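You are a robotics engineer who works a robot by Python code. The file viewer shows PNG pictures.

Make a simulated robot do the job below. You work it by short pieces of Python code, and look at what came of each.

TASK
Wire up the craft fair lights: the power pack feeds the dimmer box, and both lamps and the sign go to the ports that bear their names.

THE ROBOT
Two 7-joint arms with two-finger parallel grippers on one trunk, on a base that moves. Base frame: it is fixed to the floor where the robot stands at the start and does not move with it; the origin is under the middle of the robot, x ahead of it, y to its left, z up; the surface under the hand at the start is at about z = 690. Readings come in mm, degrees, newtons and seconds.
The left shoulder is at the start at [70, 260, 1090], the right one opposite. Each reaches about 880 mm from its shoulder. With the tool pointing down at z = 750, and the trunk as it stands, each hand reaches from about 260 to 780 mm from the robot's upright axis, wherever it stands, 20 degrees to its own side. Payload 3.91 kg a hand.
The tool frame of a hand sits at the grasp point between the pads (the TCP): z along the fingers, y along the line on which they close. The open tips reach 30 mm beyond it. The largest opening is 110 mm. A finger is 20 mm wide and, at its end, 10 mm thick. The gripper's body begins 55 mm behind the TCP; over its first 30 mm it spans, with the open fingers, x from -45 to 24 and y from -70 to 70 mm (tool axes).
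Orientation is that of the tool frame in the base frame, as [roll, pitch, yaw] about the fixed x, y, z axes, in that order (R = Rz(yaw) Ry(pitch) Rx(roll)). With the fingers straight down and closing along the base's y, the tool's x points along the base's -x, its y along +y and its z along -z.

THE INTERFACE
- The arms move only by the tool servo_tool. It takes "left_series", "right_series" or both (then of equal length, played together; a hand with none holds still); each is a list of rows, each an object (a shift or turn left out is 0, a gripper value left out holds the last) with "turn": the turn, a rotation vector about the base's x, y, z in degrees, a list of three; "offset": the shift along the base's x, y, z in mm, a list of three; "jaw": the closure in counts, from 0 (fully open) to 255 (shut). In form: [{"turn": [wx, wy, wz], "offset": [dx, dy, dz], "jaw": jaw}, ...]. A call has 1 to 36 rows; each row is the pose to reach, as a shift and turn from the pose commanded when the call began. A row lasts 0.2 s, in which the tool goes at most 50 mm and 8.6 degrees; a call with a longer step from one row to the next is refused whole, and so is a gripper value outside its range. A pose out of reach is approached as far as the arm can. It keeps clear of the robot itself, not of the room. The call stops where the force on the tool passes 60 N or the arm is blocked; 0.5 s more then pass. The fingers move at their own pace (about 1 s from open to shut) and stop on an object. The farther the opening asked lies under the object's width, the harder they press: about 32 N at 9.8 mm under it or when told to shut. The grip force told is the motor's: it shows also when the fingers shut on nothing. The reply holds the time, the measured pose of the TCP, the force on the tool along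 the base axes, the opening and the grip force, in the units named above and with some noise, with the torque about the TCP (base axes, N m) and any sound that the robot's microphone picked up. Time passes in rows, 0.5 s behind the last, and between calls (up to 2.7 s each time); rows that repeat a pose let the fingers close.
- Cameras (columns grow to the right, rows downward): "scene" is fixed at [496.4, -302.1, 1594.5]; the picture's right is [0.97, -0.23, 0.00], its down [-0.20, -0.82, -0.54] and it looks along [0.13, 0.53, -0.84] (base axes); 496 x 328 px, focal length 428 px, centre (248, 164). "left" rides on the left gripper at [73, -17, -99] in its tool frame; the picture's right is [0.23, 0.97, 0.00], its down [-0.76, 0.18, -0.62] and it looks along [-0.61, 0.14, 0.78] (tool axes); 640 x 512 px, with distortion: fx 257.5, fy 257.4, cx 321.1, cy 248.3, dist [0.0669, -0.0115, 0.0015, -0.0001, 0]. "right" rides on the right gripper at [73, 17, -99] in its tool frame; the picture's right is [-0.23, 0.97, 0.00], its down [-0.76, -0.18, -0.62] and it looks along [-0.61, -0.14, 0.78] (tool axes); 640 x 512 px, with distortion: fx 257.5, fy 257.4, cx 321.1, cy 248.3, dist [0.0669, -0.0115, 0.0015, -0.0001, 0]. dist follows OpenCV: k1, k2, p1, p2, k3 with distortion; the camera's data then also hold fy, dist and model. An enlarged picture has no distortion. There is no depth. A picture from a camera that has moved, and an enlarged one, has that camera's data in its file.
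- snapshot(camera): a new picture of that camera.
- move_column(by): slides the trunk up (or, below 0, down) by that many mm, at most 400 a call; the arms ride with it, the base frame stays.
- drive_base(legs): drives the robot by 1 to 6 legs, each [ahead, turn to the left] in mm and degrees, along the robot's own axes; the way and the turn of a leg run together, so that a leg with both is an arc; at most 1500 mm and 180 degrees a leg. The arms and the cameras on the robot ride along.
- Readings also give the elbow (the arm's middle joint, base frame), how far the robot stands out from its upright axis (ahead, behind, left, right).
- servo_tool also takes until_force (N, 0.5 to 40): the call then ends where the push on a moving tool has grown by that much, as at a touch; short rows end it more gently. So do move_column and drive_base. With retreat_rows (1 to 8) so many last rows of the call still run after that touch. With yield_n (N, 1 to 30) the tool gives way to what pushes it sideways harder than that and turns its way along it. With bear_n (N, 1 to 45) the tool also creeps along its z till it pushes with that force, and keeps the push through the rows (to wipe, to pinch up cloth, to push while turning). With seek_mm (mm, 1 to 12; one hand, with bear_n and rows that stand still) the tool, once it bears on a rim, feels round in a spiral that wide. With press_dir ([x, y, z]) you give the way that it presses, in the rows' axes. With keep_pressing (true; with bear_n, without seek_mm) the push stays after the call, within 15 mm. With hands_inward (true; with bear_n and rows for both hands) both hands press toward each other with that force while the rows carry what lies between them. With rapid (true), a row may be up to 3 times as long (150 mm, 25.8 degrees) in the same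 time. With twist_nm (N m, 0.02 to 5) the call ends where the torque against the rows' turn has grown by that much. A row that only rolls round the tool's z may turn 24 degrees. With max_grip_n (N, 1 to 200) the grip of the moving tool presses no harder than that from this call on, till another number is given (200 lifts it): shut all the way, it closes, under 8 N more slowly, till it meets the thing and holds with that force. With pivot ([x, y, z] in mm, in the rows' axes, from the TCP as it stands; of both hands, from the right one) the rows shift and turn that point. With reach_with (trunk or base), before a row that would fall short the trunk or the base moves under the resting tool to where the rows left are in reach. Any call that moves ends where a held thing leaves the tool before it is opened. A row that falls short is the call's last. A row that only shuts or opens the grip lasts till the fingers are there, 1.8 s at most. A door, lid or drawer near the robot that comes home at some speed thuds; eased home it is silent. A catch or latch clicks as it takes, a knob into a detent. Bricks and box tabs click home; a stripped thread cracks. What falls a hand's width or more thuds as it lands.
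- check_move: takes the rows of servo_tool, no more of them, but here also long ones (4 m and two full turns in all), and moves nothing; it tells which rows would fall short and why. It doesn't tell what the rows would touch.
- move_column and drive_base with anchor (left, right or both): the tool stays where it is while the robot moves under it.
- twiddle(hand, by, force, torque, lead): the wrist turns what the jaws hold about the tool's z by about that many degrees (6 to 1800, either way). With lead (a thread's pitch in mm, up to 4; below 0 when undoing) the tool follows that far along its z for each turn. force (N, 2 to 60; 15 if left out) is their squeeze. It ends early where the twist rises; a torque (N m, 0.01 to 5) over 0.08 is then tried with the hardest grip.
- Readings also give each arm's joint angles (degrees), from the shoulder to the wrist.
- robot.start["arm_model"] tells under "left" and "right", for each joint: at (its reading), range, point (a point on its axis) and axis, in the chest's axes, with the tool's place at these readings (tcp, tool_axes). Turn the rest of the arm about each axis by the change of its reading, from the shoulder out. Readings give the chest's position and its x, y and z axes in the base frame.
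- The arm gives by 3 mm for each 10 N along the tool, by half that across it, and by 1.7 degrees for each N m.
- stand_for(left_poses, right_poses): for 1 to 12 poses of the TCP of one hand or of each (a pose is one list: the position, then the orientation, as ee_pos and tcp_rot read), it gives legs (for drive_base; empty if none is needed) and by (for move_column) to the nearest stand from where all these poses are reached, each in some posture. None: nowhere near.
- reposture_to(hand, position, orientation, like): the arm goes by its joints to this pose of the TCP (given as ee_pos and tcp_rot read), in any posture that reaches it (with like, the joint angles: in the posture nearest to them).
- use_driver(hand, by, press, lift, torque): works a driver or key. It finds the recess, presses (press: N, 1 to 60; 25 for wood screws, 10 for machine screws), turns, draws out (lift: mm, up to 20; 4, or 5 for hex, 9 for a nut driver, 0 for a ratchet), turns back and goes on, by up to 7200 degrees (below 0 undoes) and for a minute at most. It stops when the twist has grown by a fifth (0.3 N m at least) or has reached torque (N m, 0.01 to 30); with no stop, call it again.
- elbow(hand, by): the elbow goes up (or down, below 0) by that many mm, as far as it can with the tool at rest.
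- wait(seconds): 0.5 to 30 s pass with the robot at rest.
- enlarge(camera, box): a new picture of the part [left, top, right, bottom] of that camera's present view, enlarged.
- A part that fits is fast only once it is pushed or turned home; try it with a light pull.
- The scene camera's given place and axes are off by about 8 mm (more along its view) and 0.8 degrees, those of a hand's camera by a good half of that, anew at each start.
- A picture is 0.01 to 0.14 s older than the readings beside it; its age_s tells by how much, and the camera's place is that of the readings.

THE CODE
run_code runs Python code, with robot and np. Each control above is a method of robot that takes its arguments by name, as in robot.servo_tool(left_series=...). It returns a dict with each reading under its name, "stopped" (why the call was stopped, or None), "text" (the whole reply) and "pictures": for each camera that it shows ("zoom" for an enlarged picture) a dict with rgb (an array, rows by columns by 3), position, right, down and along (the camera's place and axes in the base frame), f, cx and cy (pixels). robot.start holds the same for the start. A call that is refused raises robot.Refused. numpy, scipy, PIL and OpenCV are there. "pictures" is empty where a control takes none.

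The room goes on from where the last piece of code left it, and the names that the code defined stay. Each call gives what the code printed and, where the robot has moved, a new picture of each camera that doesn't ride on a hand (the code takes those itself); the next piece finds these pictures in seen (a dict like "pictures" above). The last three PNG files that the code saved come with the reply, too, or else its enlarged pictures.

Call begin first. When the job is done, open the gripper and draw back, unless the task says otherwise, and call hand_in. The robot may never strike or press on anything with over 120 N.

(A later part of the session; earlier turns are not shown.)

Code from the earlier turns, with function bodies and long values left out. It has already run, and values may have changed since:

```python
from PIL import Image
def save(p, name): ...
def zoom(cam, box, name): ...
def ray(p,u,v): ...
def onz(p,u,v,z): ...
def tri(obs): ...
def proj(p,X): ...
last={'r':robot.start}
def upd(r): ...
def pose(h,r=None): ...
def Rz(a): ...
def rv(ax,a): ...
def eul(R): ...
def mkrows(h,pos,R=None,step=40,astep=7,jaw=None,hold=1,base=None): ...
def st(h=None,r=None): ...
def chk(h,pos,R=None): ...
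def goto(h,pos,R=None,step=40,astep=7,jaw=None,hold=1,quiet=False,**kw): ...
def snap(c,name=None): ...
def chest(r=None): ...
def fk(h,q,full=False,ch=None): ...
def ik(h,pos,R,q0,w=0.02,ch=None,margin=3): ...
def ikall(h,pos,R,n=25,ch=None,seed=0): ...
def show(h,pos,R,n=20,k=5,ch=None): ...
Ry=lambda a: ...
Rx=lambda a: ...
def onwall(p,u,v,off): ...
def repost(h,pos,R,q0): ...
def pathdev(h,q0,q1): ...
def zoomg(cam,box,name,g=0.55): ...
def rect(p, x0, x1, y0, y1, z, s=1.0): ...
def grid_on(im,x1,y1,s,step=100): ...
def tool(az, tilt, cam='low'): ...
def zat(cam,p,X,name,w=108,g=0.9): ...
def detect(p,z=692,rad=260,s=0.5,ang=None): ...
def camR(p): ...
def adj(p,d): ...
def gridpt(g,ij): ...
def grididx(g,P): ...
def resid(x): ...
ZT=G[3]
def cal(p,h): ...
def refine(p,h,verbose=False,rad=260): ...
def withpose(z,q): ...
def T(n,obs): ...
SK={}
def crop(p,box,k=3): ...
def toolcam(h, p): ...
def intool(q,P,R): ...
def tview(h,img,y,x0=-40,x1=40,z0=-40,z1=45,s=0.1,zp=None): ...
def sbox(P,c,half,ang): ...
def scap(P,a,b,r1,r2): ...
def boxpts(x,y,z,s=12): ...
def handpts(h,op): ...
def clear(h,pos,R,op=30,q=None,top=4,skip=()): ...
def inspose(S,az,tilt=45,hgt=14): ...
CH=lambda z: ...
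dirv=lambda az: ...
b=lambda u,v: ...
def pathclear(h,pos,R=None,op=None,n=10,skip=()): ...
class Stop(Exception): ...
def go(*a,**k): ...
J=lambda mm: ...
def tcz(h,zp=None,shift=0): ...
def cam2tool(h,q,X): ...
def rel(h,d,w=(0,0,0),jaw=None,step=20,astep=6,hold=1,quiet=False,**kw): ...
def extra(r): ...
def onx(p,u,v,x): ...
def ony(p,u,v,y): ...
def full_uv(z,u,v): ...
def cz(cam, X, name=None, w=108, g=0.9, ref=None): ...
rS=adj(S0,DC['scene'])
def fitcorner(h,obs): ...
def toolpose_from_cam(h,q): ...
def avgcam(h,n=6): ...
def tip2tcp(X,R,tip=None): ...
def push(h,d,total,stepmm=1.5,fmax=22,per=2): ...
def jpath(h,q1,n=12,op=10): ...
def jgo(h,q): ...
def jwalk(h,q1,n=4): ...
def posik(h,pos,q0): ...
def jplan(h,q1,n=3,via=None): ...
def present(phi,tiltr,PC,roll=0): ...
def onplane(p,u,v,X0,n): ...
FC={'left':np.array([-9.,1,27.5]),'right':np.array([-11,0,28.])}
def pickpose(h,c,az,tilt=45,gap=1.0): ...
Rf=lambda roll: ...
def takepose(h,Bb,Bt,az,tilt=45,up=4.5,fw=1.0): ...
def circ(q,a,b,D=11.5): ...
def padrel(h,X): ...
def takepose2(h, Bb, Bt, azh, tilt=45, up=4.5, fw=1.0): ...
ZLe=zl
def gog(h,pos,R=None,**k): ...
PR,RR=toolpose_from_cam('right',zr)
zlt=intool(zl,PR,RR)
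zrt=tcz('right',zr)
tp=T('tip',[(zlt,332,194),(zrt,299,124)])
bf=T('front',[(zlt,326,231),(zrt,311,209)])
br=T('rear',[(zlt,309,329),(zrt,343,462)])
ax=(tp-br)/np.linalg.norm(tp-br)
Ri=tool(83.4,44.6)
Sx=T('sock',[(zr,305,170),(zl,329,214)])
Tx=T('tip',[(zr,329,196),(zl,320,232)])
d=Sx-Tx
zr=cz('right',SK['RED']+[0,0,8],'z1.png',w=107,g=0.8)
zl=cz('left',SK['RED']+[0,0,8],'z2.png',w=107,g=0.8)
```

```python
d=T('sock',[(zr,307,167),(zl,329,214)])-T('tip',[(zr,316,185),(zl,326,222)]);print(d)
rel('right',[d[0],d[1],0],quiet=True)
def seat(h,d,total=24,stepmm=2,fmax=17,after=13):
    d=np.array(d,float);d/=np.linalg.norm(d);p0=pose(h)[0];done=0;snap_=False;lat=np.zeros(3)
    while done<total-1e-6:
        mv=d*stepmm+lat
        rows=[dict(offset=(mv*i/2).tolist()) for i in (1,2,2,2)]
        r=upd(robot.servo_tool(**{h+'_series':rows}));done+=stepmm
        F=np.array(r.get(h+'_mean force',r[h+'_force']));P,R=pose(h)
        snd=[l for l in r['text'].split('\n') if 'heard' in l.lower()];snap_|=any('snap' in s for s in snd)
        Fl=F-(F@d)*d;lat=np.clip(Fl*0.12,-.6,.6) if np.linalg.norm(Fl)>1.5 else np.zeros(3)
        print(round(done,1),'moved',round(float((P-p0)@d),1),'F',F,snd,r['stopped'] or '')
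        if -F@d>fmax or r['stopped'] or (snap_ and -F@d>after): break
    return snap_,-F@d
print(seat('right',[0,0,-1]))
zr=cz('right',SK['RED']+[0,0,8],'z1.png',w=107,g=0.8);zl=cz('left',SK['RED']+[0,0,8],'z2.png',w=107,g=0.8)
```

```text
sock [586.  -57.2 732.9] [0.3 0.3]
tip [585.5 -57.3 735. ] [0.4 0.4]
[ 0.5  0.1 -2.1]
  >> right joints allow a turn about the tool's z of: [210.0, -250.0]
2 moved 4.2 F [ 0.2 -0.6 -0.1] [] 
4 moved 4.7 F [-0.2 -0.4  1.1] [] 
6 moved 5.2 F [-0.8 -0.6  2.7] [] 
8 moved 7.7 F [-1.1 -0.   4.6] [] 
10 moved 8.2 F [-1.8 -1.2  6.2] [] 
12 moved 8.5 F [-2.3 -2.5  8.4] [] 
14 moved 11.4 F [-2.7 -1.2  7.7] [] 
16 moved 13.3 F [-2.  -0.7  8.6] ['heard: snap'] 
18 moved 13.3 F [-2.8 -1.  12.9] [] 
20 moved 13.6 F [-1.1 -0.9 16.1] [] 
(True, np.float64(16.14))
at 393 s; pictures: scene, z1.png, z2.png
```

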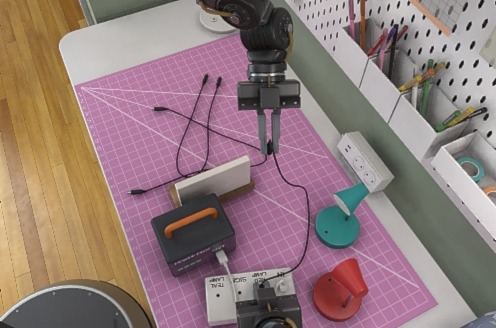

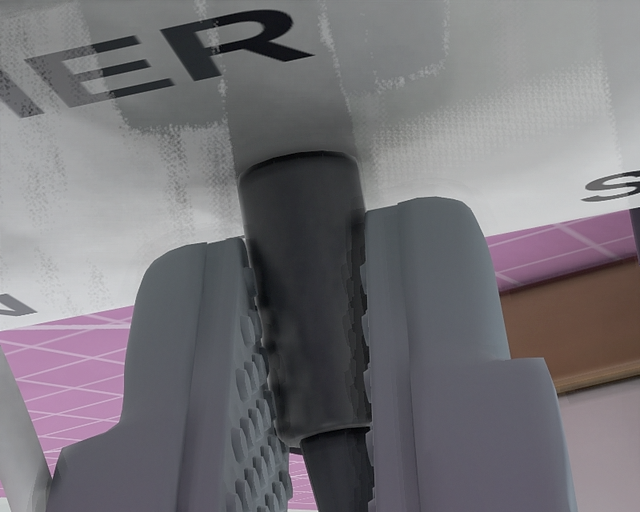

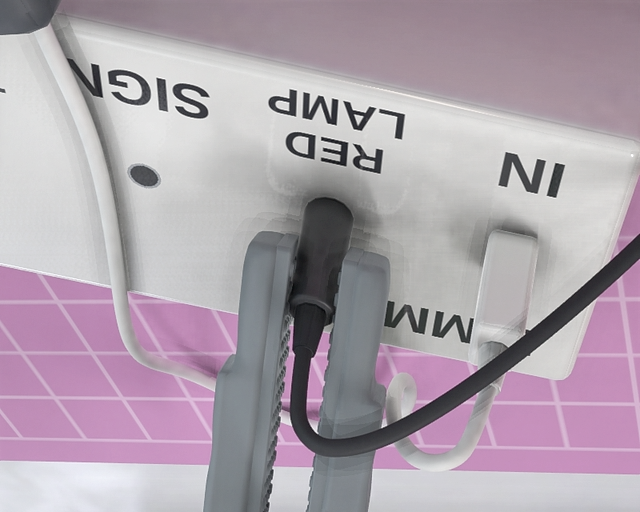

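```python
def release(h,az,F,back=45,up=12,op=24):
    rel(h,[0,0,F*0.45],step=3,hold=1,quiet=True)
    rel(h,[0,0,0],jaw=J(op),hold=3,quiet=True)
    rel(h,-back*dirv(az)+[0,0,up],step=8,until_force=4)
release('right',83.4,16)
goto('right',pose('right')[0]+[-10,0,120],None,step=15,until_force=4)
gog('right',[570,-170,930],tool(60,35))
r=upd(robot.move_column(by=-115,anchor='both'));st();print(r['chest position']);extra(r)
p2=snap('right','r.png')
```

```text
>> right joints allow a turn about the tool's z of: [210.0, -250.0]
  >> left_mean force: [-0.1, -0.09, -0.32]
  >> right_mean force: [0.43, 0.46, 0.64]
  >> right joints allow a turn about the tool's z of: [210.0, -250.0]
right pos [ 577.9 -119.8  778.2] rot [-179.9   44.2  -96.2] F [-0.2  0.5  0.4] T [-0.01, 0.03, 0.0] open 24.1 ff 0.0 J [  64   28 -100   69  -29   18   47] elb [ 380 -415 1098] stopped None
  >> right joints allow a turn about the tool's z of: [170.0, -250.0]
right pos [ 568.2 -118.6  897.7] rot [-179.9   44.2  -96.2] F [-0.3 -0.1  1.2] T [0.0, 0.01, 0.0] open 24.1 ff 0.1 J [ 75  36 -96  89 -37  12  58] elb [ 380 -459 1160] stopped None
right pos [ 569.4 -171.5  930.4] rot [-179.9   35.  -120.2] F [ 0.3 -0.3  0. ] T [0.0, -0.01, 0.01] open 24.1 ff 0.1 J [ 79  43 -94 102 -45  -8  84] elb [ 361 -495 1192] stopped None
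left pos [651.  148.6 960.2] rot [-179.8   42.3   79.8] F [ 0.1  0.7 -0.6] T [0.03, 0.0, 0.0] open 10.1 ff 32.2 J [ 100   24 -110   60  -53   52   43] elb [ 426  386 1194] stopped None
right pos [ 569.1 -171.4  930.8] rot [-179.9   35.  -120.1] F [-0.5 -1.2  0. ] T [-0.01, 0.01, 0.0] open 24.1 ff 0.1 J [ 92  44 -91 108 -55  -1  95] elb [ 364 -498 1149] stopped None
[0.8, 0.6, 1137.5]
at 406 s; pictures: scene, r.png
```

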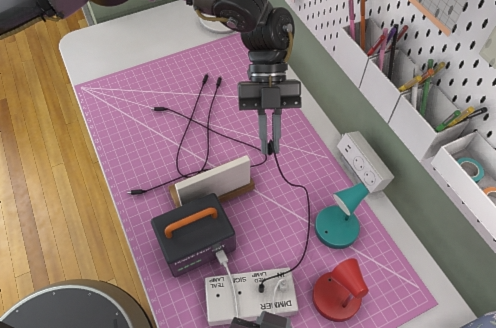

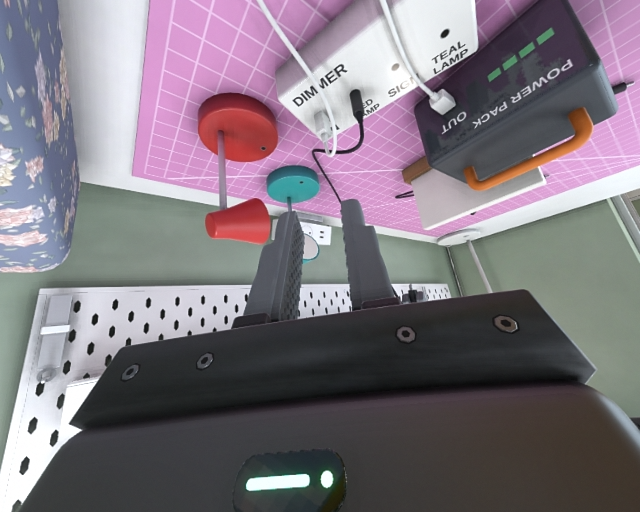

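```python
zt=tcz('left',ZLe);bf=circ(zt,(297,115),(424,133),12.0);print(bf,padrel('left',bf))
TIPL=bf+9.3*np.array([.7071,0,.7071])
RiL=tool(-47,45)
def t2(X,R): return np.array(X,float)-R.apply(TIPL)
for hgt in (60,10,-9.5): print(clear('left',t2(SK['redl']+[0,0,hgt],RiL),RiL,12,top=5))
gog('left',[690,130,900],tool(-70,45))
gog('left',t2([700,0,800],RiL),RiL,step=15)
p=snap('left','l.png');p2=snap('right','r.png')
```

```text
[12.   1.6 33.2] {'up': -4.6, 'fw': 2.3, 'y': 0.6}
[(2, 'finger', 'reds'), (29, 'body', 'teals'), (34, 'body', 'reds'), (53, 'cam', 'pack'), (69, 'finger', 'teals')]
[(17, 'body', 'reds'), (22, 'finger', 'redb'), (25, 'body', 'teals'), (27, 'cam', 'pack'), (29, 'cam', 'dimmer')]
[(2, 'finger', 'redb'), (18, 'cam', 'dimmer'), (21, 'body', 'reds'), (25, 'finger', 'table'), (27, 'cam', 'pack')]
left pos [688.5 131.5 898.6] rot [179.6  44.9 109.6] F [0.3 0.1 0.3] T [0.01, 0.01, -0.02] open 10.1 ff 32.5 J [ 86  30 -93  72 -44  18  68] elb [ 411  424 1113] stopped None
left pos [687.1  10.  840.7] rot [-180.    44.9  133.2] F [ 1.2 -0.2  0.1] T [0.01, 0.0, -0.01] open 10.1 ff 31.6 J [ 78  17 -90  77 -38 -16  91] elb [ 430  344 1059] stopped None
at 410 s; pictures: scene, l.png, r.png
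```

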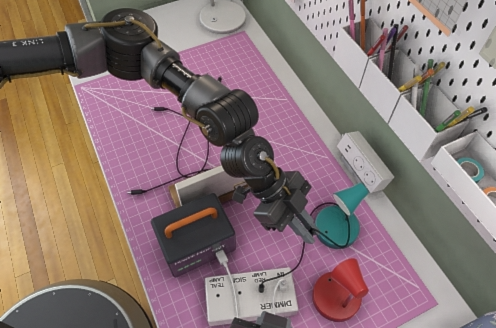

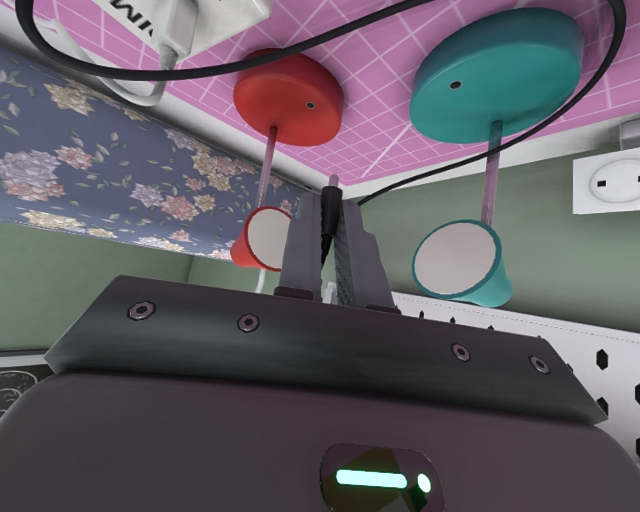

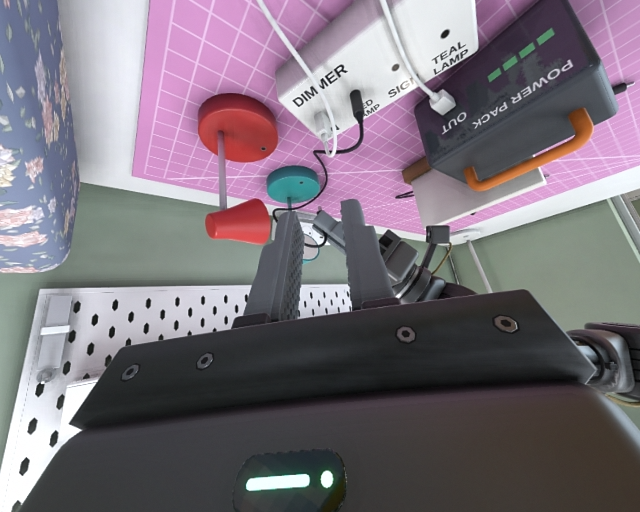

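```python
goto('left',t2(SK['redl']-35*dirv(-47)+[0,0,22],RiL),RiL,step=6,until_force=4)
goto('left',t2(SK['redl']+[0,0,7],RiL),RiL,step=5,until_force=4,hold=3)
zl=cz('left',SK['redl']+[0,0,8],'z1.png',w=107,g=0.8);zr=cz('right',SK['redl']+[0,0,15],'z2.png',w=107,g=0.8)
```

```text
left pos [702.  -32.1 779. ] rot [180.   44.9 133.1] F [0.  0.  0.1] T [0.01, 0.03, -0.04] open 10.1 ff 32.2 J [ 72   9 -92  62 -32 -13  84] elb [ 432  285 1019] stopped None
left pos [720.4 -55.5 763.2] rot [180.   44.9 133.1] F [ 0.   0.5 -0.1] T [0.0, 0.0, 0.02] open 10.1 ff 32.3 J [ 72   2 -92  49 -30  -8  81] elb [ 428  239 1016] stopped None
at 417 s; pictures: scene, z1.png, z2.png
```

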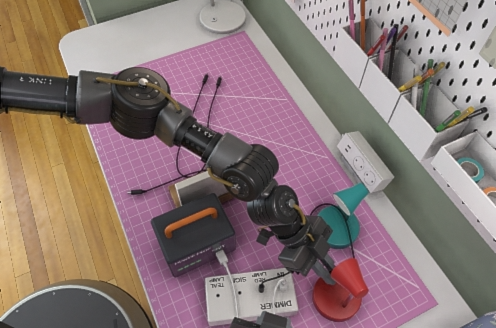

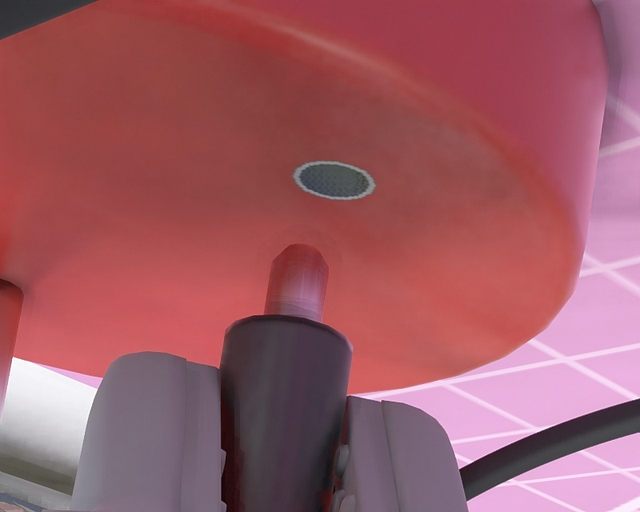

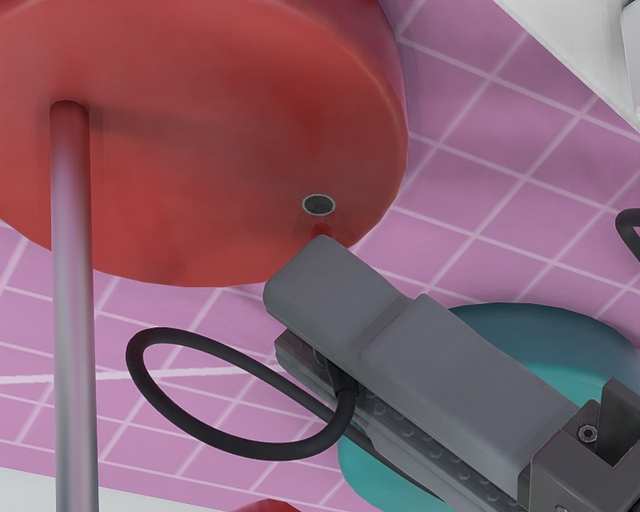

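```python
d=T('sock',[(zr,319,205),(zl,334,180)])-T('tip',[(zr,323,228),(zl,303,249)]);print(d)
PL_,RL_=toolpose_from_cam('left',zl);print(PL_+RL_.apply(TIPL),onz(zl,334,180,715))
rel('left',[d[0],d[1],d[2]+2],step=3,hold=3,quiet=True)
zl=cz('left',SK['redl']+[0,0,8],'z1.png',w=107,g=0.8);zr=cz('right',SK['redl']+[0,0,15],'z2.png',w=107,g=0.8)
Image.fromarray(zr['rgb'][150:280,240:400]).resize((640,520),Image.BICUBIC).save('a.png')
```

```text
sock [733.1 -65.1 716.1] [0. 0.]
tip [731.3 -65.9 723.9] [0.2 0.2]
[ 1.8  0.8 -7.8]
[730.9 -65.6 723.5] [734.8 -66.4 715. ]
  >> left_mean force: [0.06, 0.04, 0.0]
  >> right_mean force: [0.13, -0.07, -0.16]
  >> left joints allow a turn about the tool's z of: [300.0, -180.0]
at 418 s; pictures: scene, z1.png, z2.png, a.png
```

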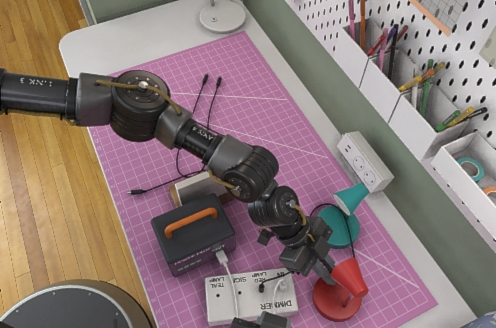

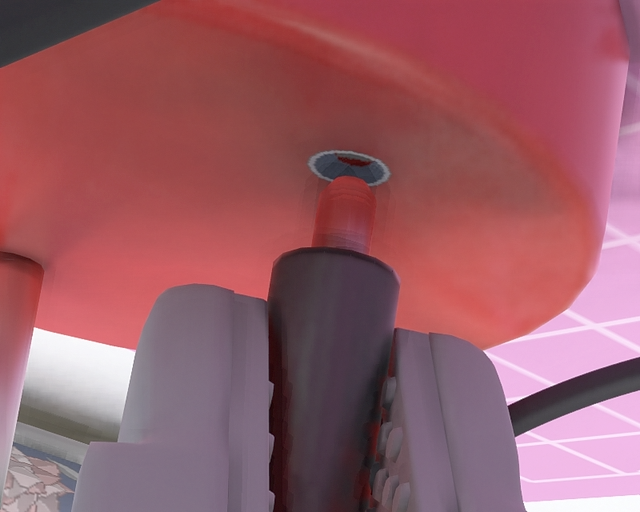

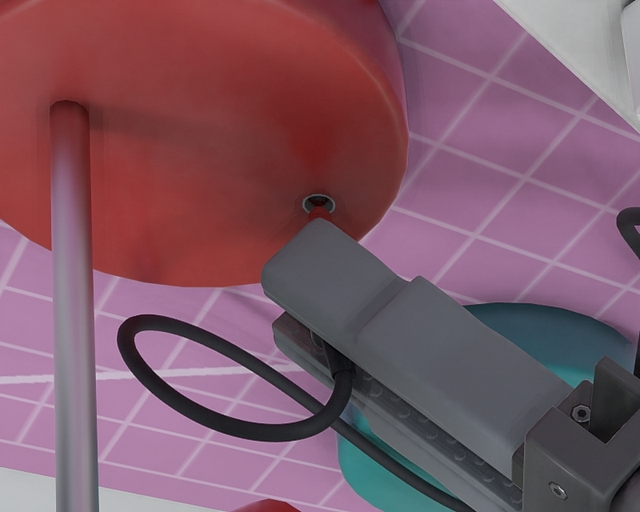

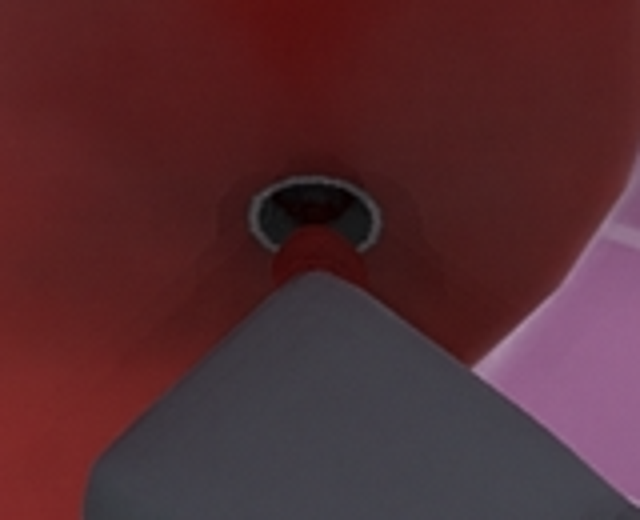

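```python
ok,F=seat('left',[0,0,-1],after=12);print(ok,F)
zl=cz('left',SK['redl']+[0,0,8],'z1.png',w=107,g=0.8);zr=cz('right',SK['redl']+[0,0,15],'z2.png',w=107,g=0.8)
```

```text
2 moved 0.1 F [-0.4  0.  -0.1] [] 
4 moved 2.3 F [-0.7  0.5  2. ] [] 
6 moved 2.6 F [-0.3 -0.5  3.6] [] 
8 moved 3.9 F [-0.3 -0.2  6. ] [] 
10 moved 5.6 F [-0.8  0.8  9.2] [] 
12 moved 5.8 F [-1.1  0.8  9.9] [] 
14 moved 8.6 F [-1.5  0.7 10. ] [] 
16 moved 10.1 F [-0.3  0.4  9.7] ['heard: snap'] 
18 moved 10.1 F [-1.8  1.4 13.7] [] 
True 13.69
at 426 s; pictures: scene, z1.png, z2.png
```

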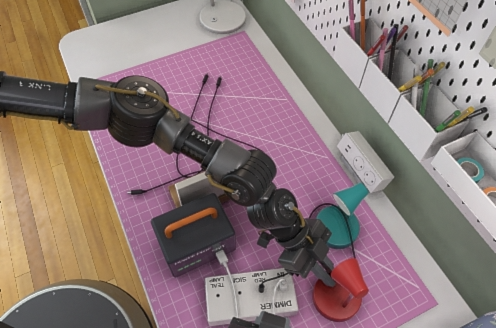

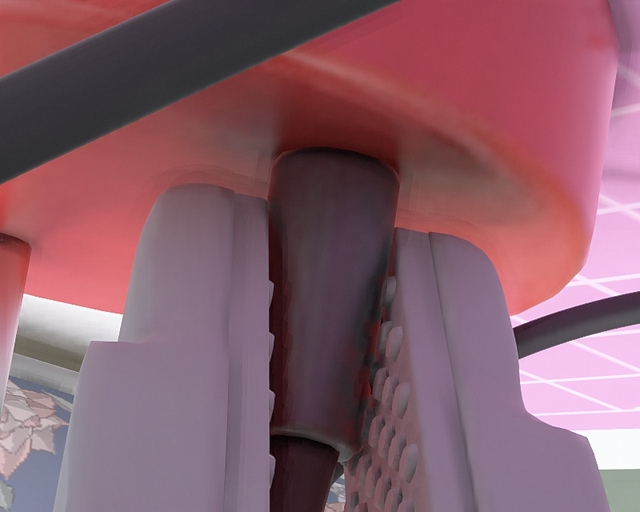

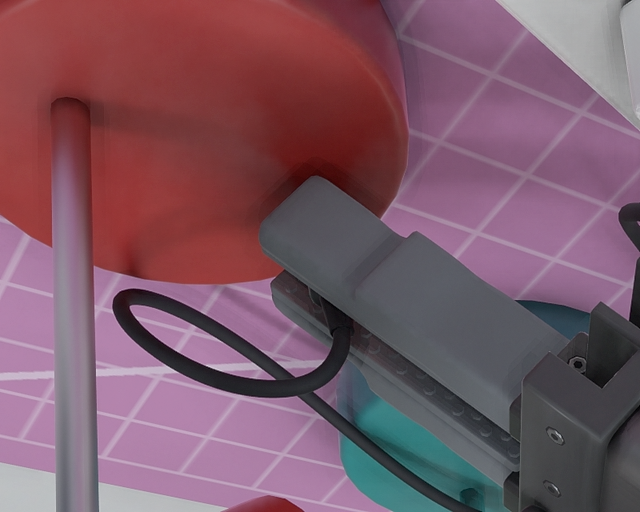

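```python
release('left',-47,F,back=28,up=32)
goto('left',pose('left')[0]+[-15,25,90],None,step=8,until_force=4)
gog('left',[640,250,960],tool(-30,35),jaw=0)
p=snap('left','l.png');zs=cz('scene',[680,50,720],'z1.png',w=200)
```

```text
>> left joints allow a turn about the tool's z of: [300.0, -180.0]
  >> left_mean force: [0.53, -0.2, 0.88]
  >> right_mean force: [-0.24, -0.21, -0.06]
  >> left joints allow a turn about the tool's z of: [300.0, -180.0]
left pos [702.7 -34.5 778. ] rot [179.9  45.3 133.1] F [0.  0.1 0.6] T [0.05, -0.02, -0.01] open 24.2 ff 0.1 J [ 73   8 -93  62 -31 -13  85] elb [ 431  285 1023] stopped None
  >> left joints allow a turn about the tool's z of: [300.0, -170.0]
left pos [688.1  -9.4 867.4] rot [179.9  45.3 133.1] F [ 0.7 -0.3  0.3] T [0.02, -0.04, 0.0] open 24.2 ff 0.0 J [ 80  15 -88  77 -41 -16  93] elb [ 439  330 1074] stopped None
left pos [640.3 251.2 961.5] rot [-179.7   34.9  150.2] F [-0.6  0.5  0.1] T [-0.01, 0.05, -0.02] open 109.4 ff 0.1 J [ 92  45 -84  99 -65 -11 111] elb [ 359  504 1148] stopped None
at 438 s; pictures: scene, l.png, z1.png
```

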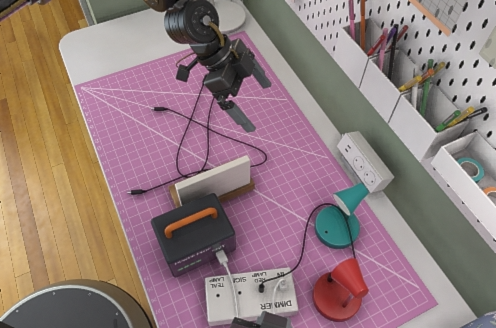

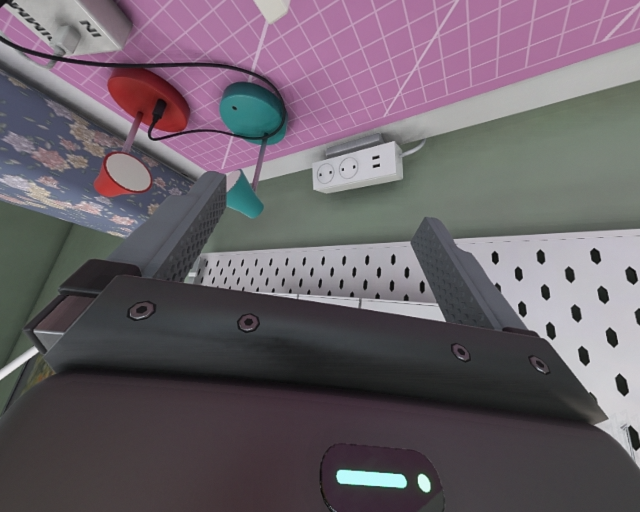

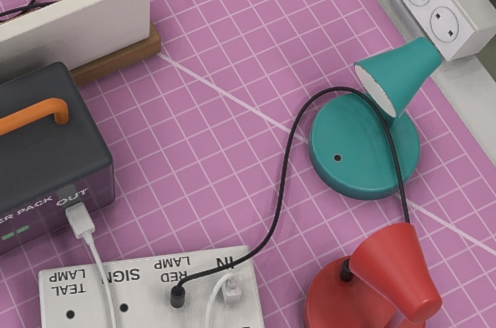

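```python
gog('left',[540,420,900],tool(-20,10))
p=snap('left','l.png');q=refine(p,'left',True);LQ=q
Image.fromarray(grid_on(rect(q,280,760,170,660,ZT+3,0.6),760,660,0.6)).save('a.png')
```

```text
left pos [539.8 419.8 898.8] rot [179.9  10.2 159.6] F [-0.6  0.8 -0.5] T [0.0, -0.01, -0.03] open 109.4 ff 0.1 J [ 107   56 -111   99  -72    4  112] elb [ 298  560 1191] stopped None
refine 136 [0.19, -0.2, -0.54, 0.04, -0.0, 0.02]
at 440 s; pictures: scene, l.png, a.png
```

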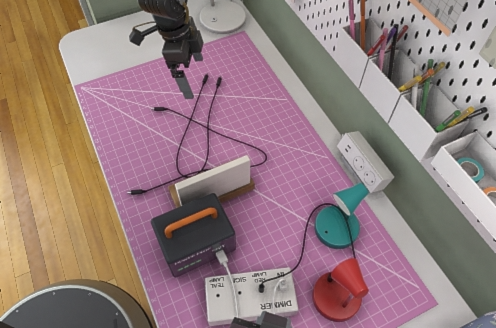

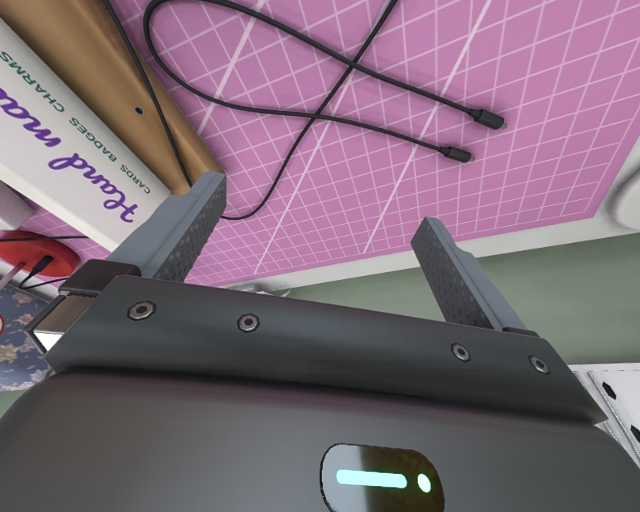

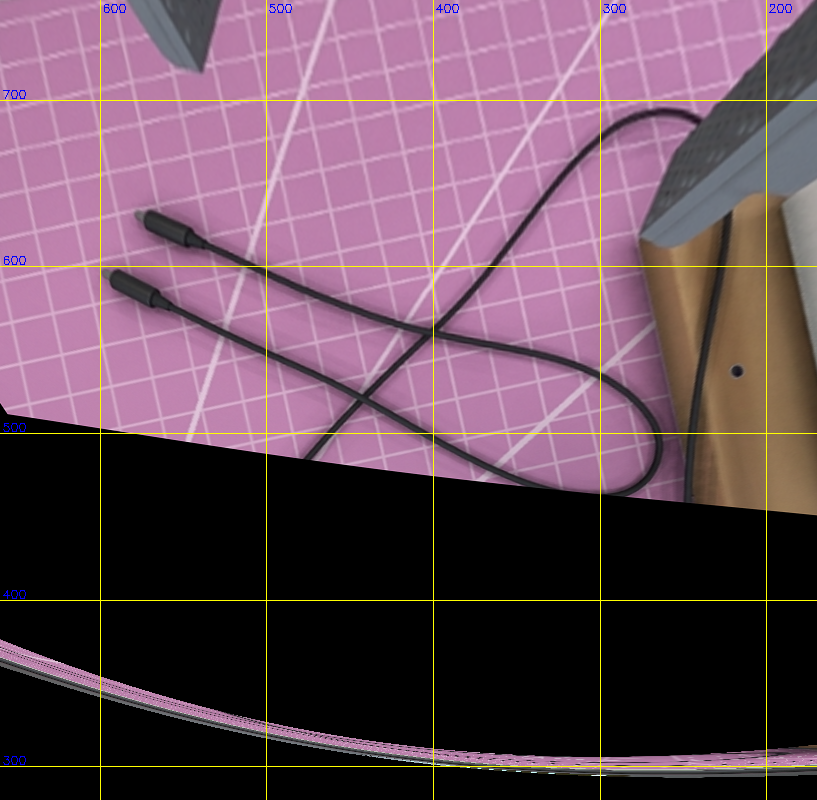

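```python
za_=withpose(zat('left',q,[605,572,700],'z1.png',w=110,g=0.7),q)
FC['left']=np.array([-9.3,1,28.8])
pp,Rp=pickpose('left',(585,576),62)
print(pp,chk('left',pp-Rp.apply([0,0,50]),Rp))
show('left',pp,Rp,n=16,k=8);
```

```text
[577.6 564.3 721.6] every row is in reach
   38 [ 29.9  45.8 -30.6  80.6 -39.4 -77.4 -60.8] [231.2 519.5 910.2]
   37 [ 29.   45.3 -29.3  80.9 -37.  -77.8 -63.7] [228.5 517.8 906.4]
   37 [ 33.8  47.3 -36.   79.3 -47.  -75.3 -50.8] [241.8 524.9 924.9]
   37 [ 33.8  47.3 -36.1  79.2 -47.1 -75.3 -50.7] [242.  525.  925.1]
   36 [ 26.6  44.2 -26.6  81.8 -29.8 -78.9 -71.9] [221.5 513.1 896.6]
   36 [ 26.4  44.1 -26.4  81.9 -29.3 -79.  -72.5] [221.  512.7 895.9]
   35 [ 24.5  42.9 -24.4  82.7 -21.1 -79.8 -81.2] [215.1 507.3 886.8]
   35 [  20.8   36.3  -21.8   82.7   20.3  -79.8 -122.5] [208.3 473.9 854. ]
at 440 s; pictures: scene, z1.png
```

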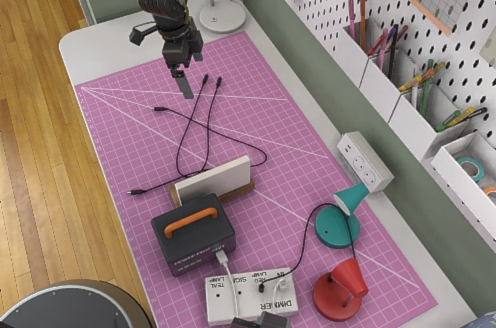

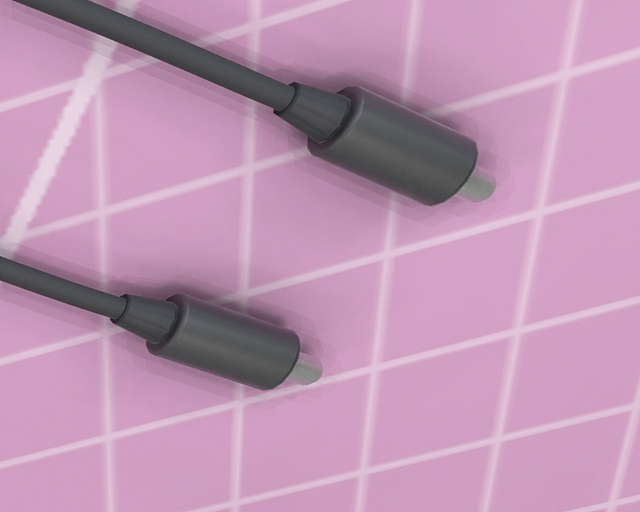

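```python
ZP=ZT+5.8
ar=onz(za_,334,118,ZP);at=onz(za_,491,187,ZP);aaz=np.degrees(np.arctan2(*(at-ar)[1::-1]));print(ar,at,aaz,np.linalg.norm(at-ar))
gc=ar+7*dirv(aaz)
pp,Rp=pickpose('left',gc,aaz,gap=0.3)
gog('left',pp+[0,0,90],Rp,jaw=J(24))
gog('left',pp+[0,0,22],Rp,step=12,hold=2)
p=snap('left','l.png');q=refine(p,'left',True);zl=withpose(zat('left',q,gc+8*dirv(aaz),'z1.png',w=120,g=0.7),q)
```

```text
[579.7 566.5 699.5] [595.4 597.9 699.5] 63.38486121614328 35.10727408183604
left pos [576.3 560.7 811.7] rot [179.7 -45.4  63.9] F [-0.2  1.2  0. ] T [-0.03, 0.01, -0.01] open 23.8 ff 0.0 J [  98   46 -131   88  -69  -36   20] elb [ 354  514 1149] stopped None
left pos [576.1 559.6 741.9] rot [180.  -44.9  63.3] F [-0.7 -0.6  0.7] T [0.01, 0.01, -0.01] open 23.8 ff 0.1 J [  86   46 -124   81  -63  -41   14] elb [ 352  515 1091] stopped None
refine 94 [-1.51, -0.49, 1.0, 0.05, -0.03, -0.01]
at 447 s; pictures: scene, l.png, z1.png
```

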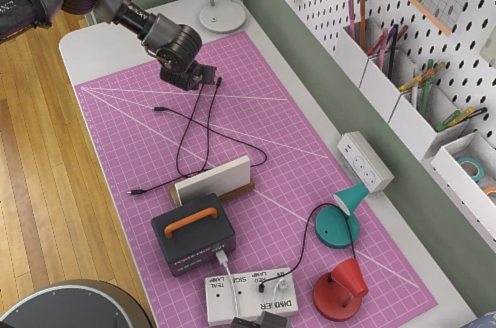

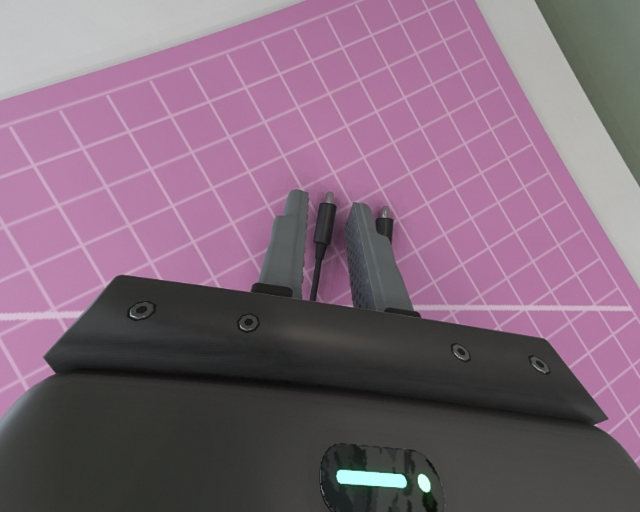

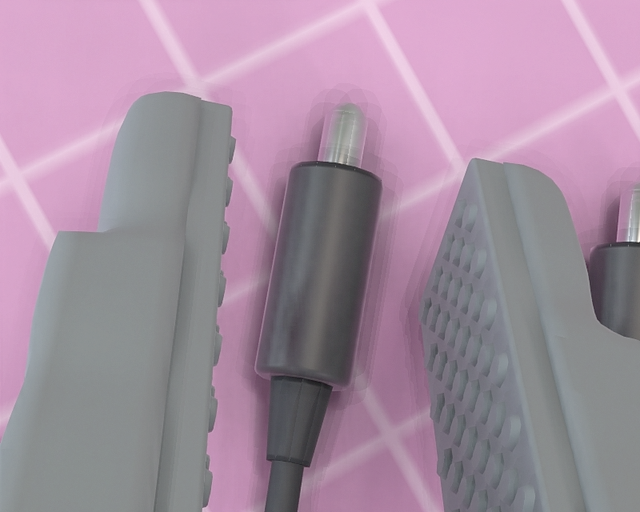

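```python
bf=onz(zl,336,176,ZP);br=onz(zl,303,378,ZP);tp=onz(zl,349,105,ZP);aaz=np.degrees(np.arctan2(*(tp-br)[1::-1]));print(bf,br,tp,aaz)
PL_,RL_=toolpose_from_cam('left',q)
pp,Rp=pickpose('left',bf-17.8*dirv(aaz),aaz,gap=0);d=pp-PL_;w=(Rp*RL_.inv()).as_rotvec(degrees=True);print(d,w)
rel('left',d+[0,0,3],w,step=5,until_force=3,quiet=True)
push('left',[0,0,-1],6,stepmm=1,fmax=1.3)
rel('left',[0,0,0.8],quiet=True)
zl=zoomg('left',[260,130,400,242],'z1.png',0.7)
rel('left',[0,0,0],jaw=255,hold=3)
rel('left',[0,0,30],step=10)
zl=cz('left',pose('left')[0]+Rp.apply([5,0,30]),'z2.png',w=107,g=0.7)
```

```text
[591.4 588.7 699.5] [579.8 565.8 699.5] [595.8 596.9 699.5] 62.85455552110192
[  2.8  -2.1 -21.1] [-0.  -0.1 -0.3]
  >> left joints allow a turn about the tool's z of: [190.0, -360.0]
1 moved 0.4 F [-0.2 -0.1  0.1] T [-0.03, 0.02, 0.0] [] 
2 moved 0.6 F [ 0.2 -0.2  0.2] T [0.02, 0.0, 0.0] [] 
3 moved 2.6 F [-0.3 -0.2 -0.6] T [-0.01, 0.0, -0.03] [] 
4 moved 2.8 F [0.9 0.2 2.7] T [0.07, -0.02, -0.05] [] 
  >> left joints allow a turn about the tool's z of: [190.0, -360.0]
left pos [577.1 559.  721.1] rot [179.9 -45.   62.9] F [-0.7  0.4  2.5] T [0.06, 0.03, 0.0] open 10.8 ff 31.8 J [  83   44 -124   78  -60  -41   12] elb [ 356  509 1074] stopped None
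  >> left_mean force: [-0.67, -0.26, 3.04]
  >> right_mean force: [0.14, -0.26, 0.06]
  >> left joints allow a turn about the tool's z of: [190.0, -360.0]
left pos [578.4 559.  749.5] rot [179.9 -44.8  63. ] F [ 0.7 -0.8 -1.2] T [0.0, -0.04, 0.01] open 10.8 ff 32.0 J [  87   46 -123   81  -64  -42   13] elb [ 350  514 1092] stopped None
  >> left joints allow a turn about the tool's z of: [190.0, -360.0]
at 455 s; pictures: scene, z1.png, z2.png
```

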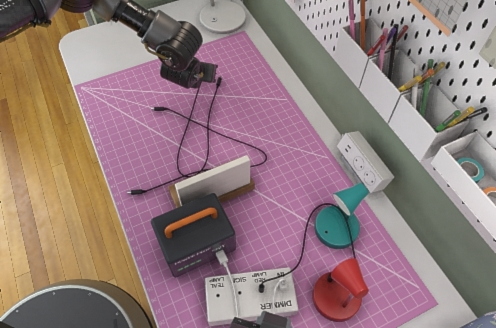

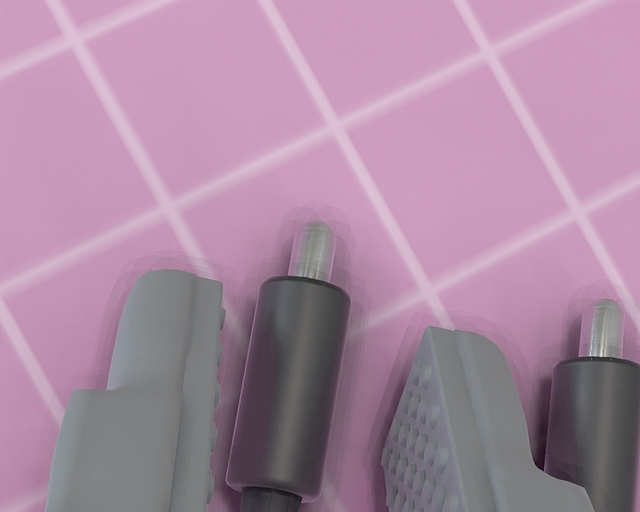

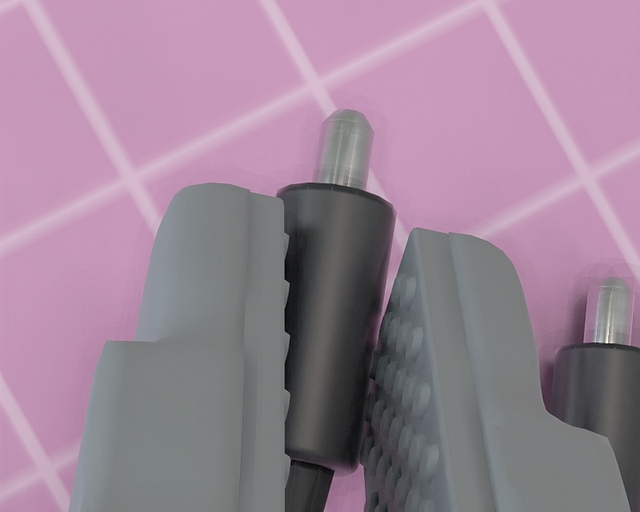

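```python
ZLa=zl
gog('left',[570,500,900],tool(50,55,'up'),step=20)
gog('left',[580,380,1100],tool(20,80,'up'),step=15)
zs=cz('scene',[560,400,720],'z1.png',w=220)
gog('left',[580,330,1300],tool(5,90,'up'),step=12)
zs=cz('scene',[560,400,720],'z2.png',w=220)
```

```text
left pos [569.4 499.9 901.5] rot [-179.8  -55.    49.8] F [-0.3 -0.7 -0.4] T [-0.02, 0.03, 0.0] open 10.8 ff 31.3 J [ 111   42 -136  109  -82  -45   33] elb [ 355  496 1207] stopped None
NOT MOVED left hand would fall short: row 4, 5 (row 4: joint 3, 5 at its end (1 is at the shoulder); short by 10.0 mm and 2.0 degrees; another posture of the arm reaches the last pose; with reach_with the robot looks for a place from which the rows are in reach)
Traceback (most recent call last):
  File "code138", line 4, in <module>
    gog('left',[580,380,1100],tool(20,80,'up'),step=15)
    ~~~^^^^^^^^^^^^^^^^^^^^^^^^^^^^^^^^^^^^^^^^^^^^^^^^
  File "code122", line 4, in gog
    return go(h,pos,R,**k)
  File "code39", line 6, in go
    if r is None: raise Stop()
                  ^^^^^^^^^^^^
Stop
at 457 s; pictures: scene
```

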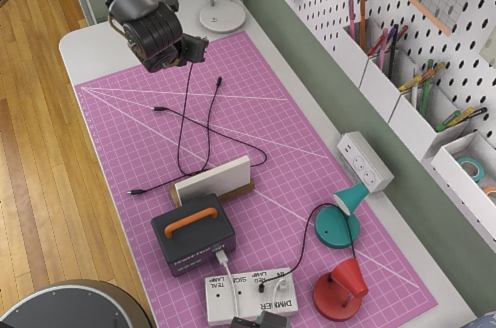

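```python
gog('left',[600,460,960],tool(0,60,'up'),step=15)
gog('left',[590,380,1120],tool(-20,80,'up'),step=15)
zs=cz('scene',[560,400,720],'z1.png',w=220)
print(pathclear('left',[580,320,1300],tool(-20,90,'up')))
gog('left',[580,320,1300],tool(-20,90,'up'),step=12)
zs=cz('scene',[560,400,720],'z2.png',w=220)
```

```text
left pos [599.8 461.7 960.3] rot [180.  -60.1  -0.1] F [ 0.   0.5 -0.1] T [-0.03, 0.0, -0.02] open 10.8 ff 31.8 J [ 105   76 -117  115  -23  -34  -70] elb [ 191  619 1152] stopped None
left pos [ 591.1  378.5 1119.7] rot [178.7 -80.  -18.3] F [-0.7  0.3  0. ] T [-0.02, -0.03, 0.01] open 10.8 ff 31.8 J [ 109   79 -105  122  -14  -22  -81] elb [ 166  628 1164] stopped None
[(69, 'finger', 'lampbar', 0.9), (96, 'body', 'lampbar', 0.9), (112, 'cam', 'lampbar', 0.3), (185, 'arm', 'lampbar', 0.8)]
left pos [ 579.4  321.  1299.8] rot [ -91.   -89.7 -109.1] F [ 0.4  0.4 -0.7] T [-0.02, 0.01, 0.01] open 10.8 ff 32.1 J [126  69 -94 122 -33 -25 -61] elb [ 206  605 1231] stopped None
at 467 s; pictures: scene, z1.png, z2.png
```

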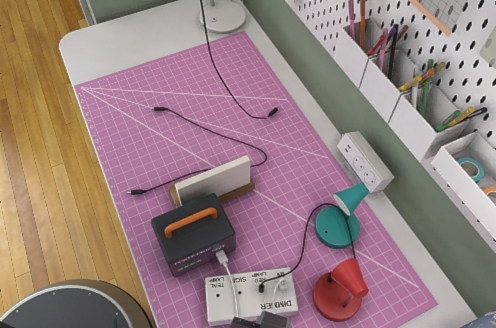

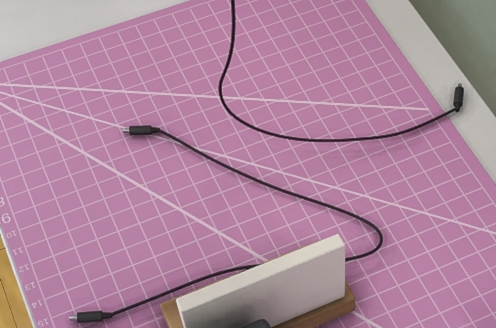

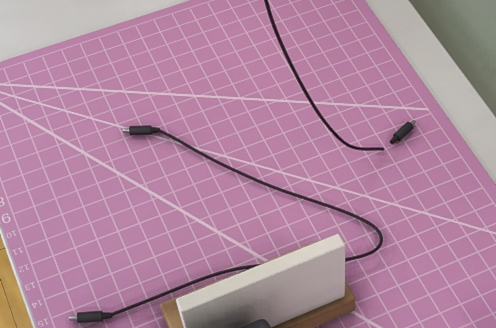

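```python
extra(last['r'])
z=zoomg('scene',[230,88,313,143],'z1.png',0.8)
r=upd(robot.wait(seconds=1));extra(r)
z=zoomg('scene',[230,88,313,143],'z2.png',0.8)
```

```text
>> left joints allow a turn about the tool's z of: [110.0, -230.0]
  >> left_mean force: [0.24, -0.23, -0.36]
  >> right_mean force: [0.14, -0.08, -0.05]
at 469 s; pictures: scene, z1.png, z2.png
```

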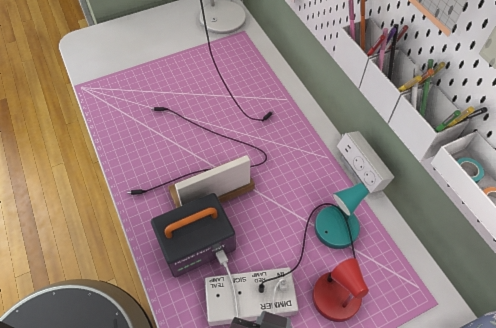

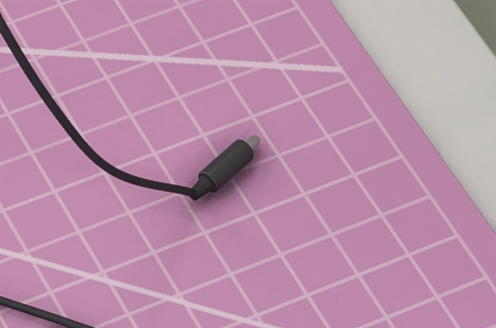

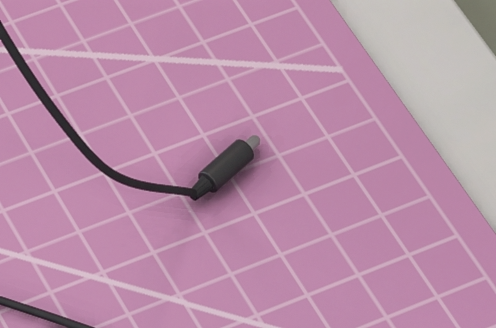

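```python
gog('left',[600,300,1450],tool(-20,92,'up'),step=12)
zs=cz('scene',[640,350,760],'z1.png',w=160)
gog('left',[620,260,1570],tool(-20,95,'up'),step=12,hold=3)
upd(robot.wait(seconds=2))
```

```text
left pos [ 599.6  299.6 1450.6] rot [  0.1 -88.1 159.6] F [ 0.6 -0.1 -0.7] T [0.0, 0.02, -0.02] open 10.8 ff 32.0 J [138  55 -90 102 -43 -14 -57] elb [ 232  552 1318] stopped None
left pos [ 620.  258. 1569.] rot [ -0.3 -85.1 160.4] F [-0.5 -0.1 -0.4] T [0.04, -0.02, -0.04] open 10.8 ff 32.2 J [143  40 -89  79 -46  -8 -60] elb [ 256  476 1388] stopped None
at 478 s; pictures: scene, z1.png
```

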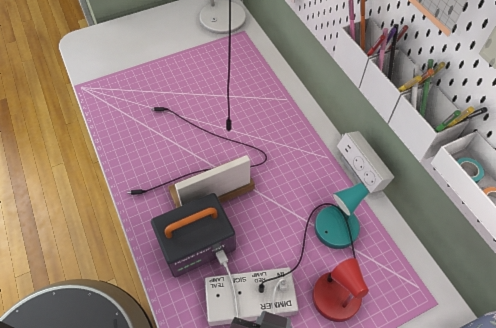

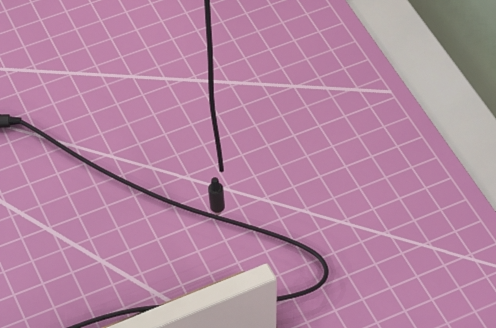

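```python
gog('left',[650,170,1585],tool(-20,95,'up'),step=10)
gog('left',[610,15,1585],tool(-25,95,'up'),step=8,hold=3)
gog('right',[605,-90,925],tool(85,45),step=20,jaw=J(40))
upd(robot.wait(seconds=15))
p=snap('right','r.png')
```

```text
left pos [ 652.1  170.7 1586.2] rot [ -0.2 -84.7 160.3] F [-0.1  0.4 -0.9] T [-0.02, -0.01, 0.01] open 10.8 ff 32.2 J [142  27 -89  69 -44 -11 -59] elb [ 290  404 1415] stopped None
left pos [ 609.4   15.6 1583.5] rot [ -0.2 -85.2 154.9] F [-0.4 -0.2 -0.5] T [0.04, 0.0, -0.03] open 10.8 ff 31.9 J [144  13 -87  69 -47 -16 -49] elb [ 292  315 1443] stopped None
right pos [605.9 -91.1 924. ] rot [180.   45.2 -94.8] F [ 0.1 -0.2 -0.5] T [0.01, 0.02, 0.02] open 40.0 ff 0.1 J [ 88  32 -91  87 -48  20  66] elb [ 404 -438 1126] stopped None
at 505 s; pictures: scene, r.png
```

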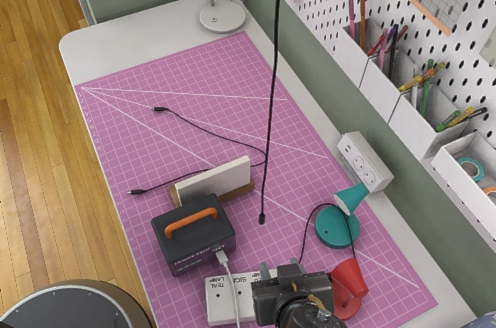

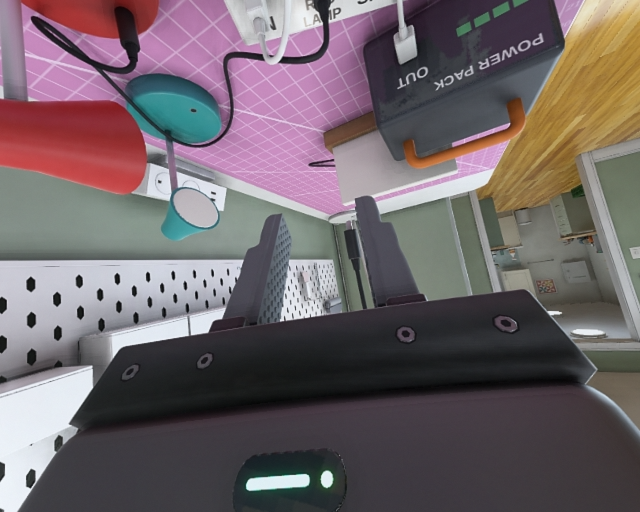

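```python
Xh=T('plug',[(rS,262,218),(cal(p,'right'),352,243)])
pg,Rg=takepose('right',Xh-[0,0,13],Xh+[0,0,13],85)
gog('right',pg-36*dirv(85),Rg,step=15,hold=2)
upd(robot.wait(seconds=5))
zs=cz('scene',Xh,'z1.png',w=83,g=0.7);zr=cz('right',Xh,'z2.png',w=107,g=0.7)
```

```text
plug [600.7  16.6 909.6] [1.3 1.3]
right pos [595.2 -34.1 927.7] rot [179.7  45.2 -95.3] F [ 0.5 -0.6  0.3] T [0.03, 0.01, -0.01] open 40.0 ff 0.0 J [ 88  27 -90  88 -47  15  72] elb [ 421 -404 1125] stopped None
at 512 s; pictures: scene, z1.png, z2.png
```

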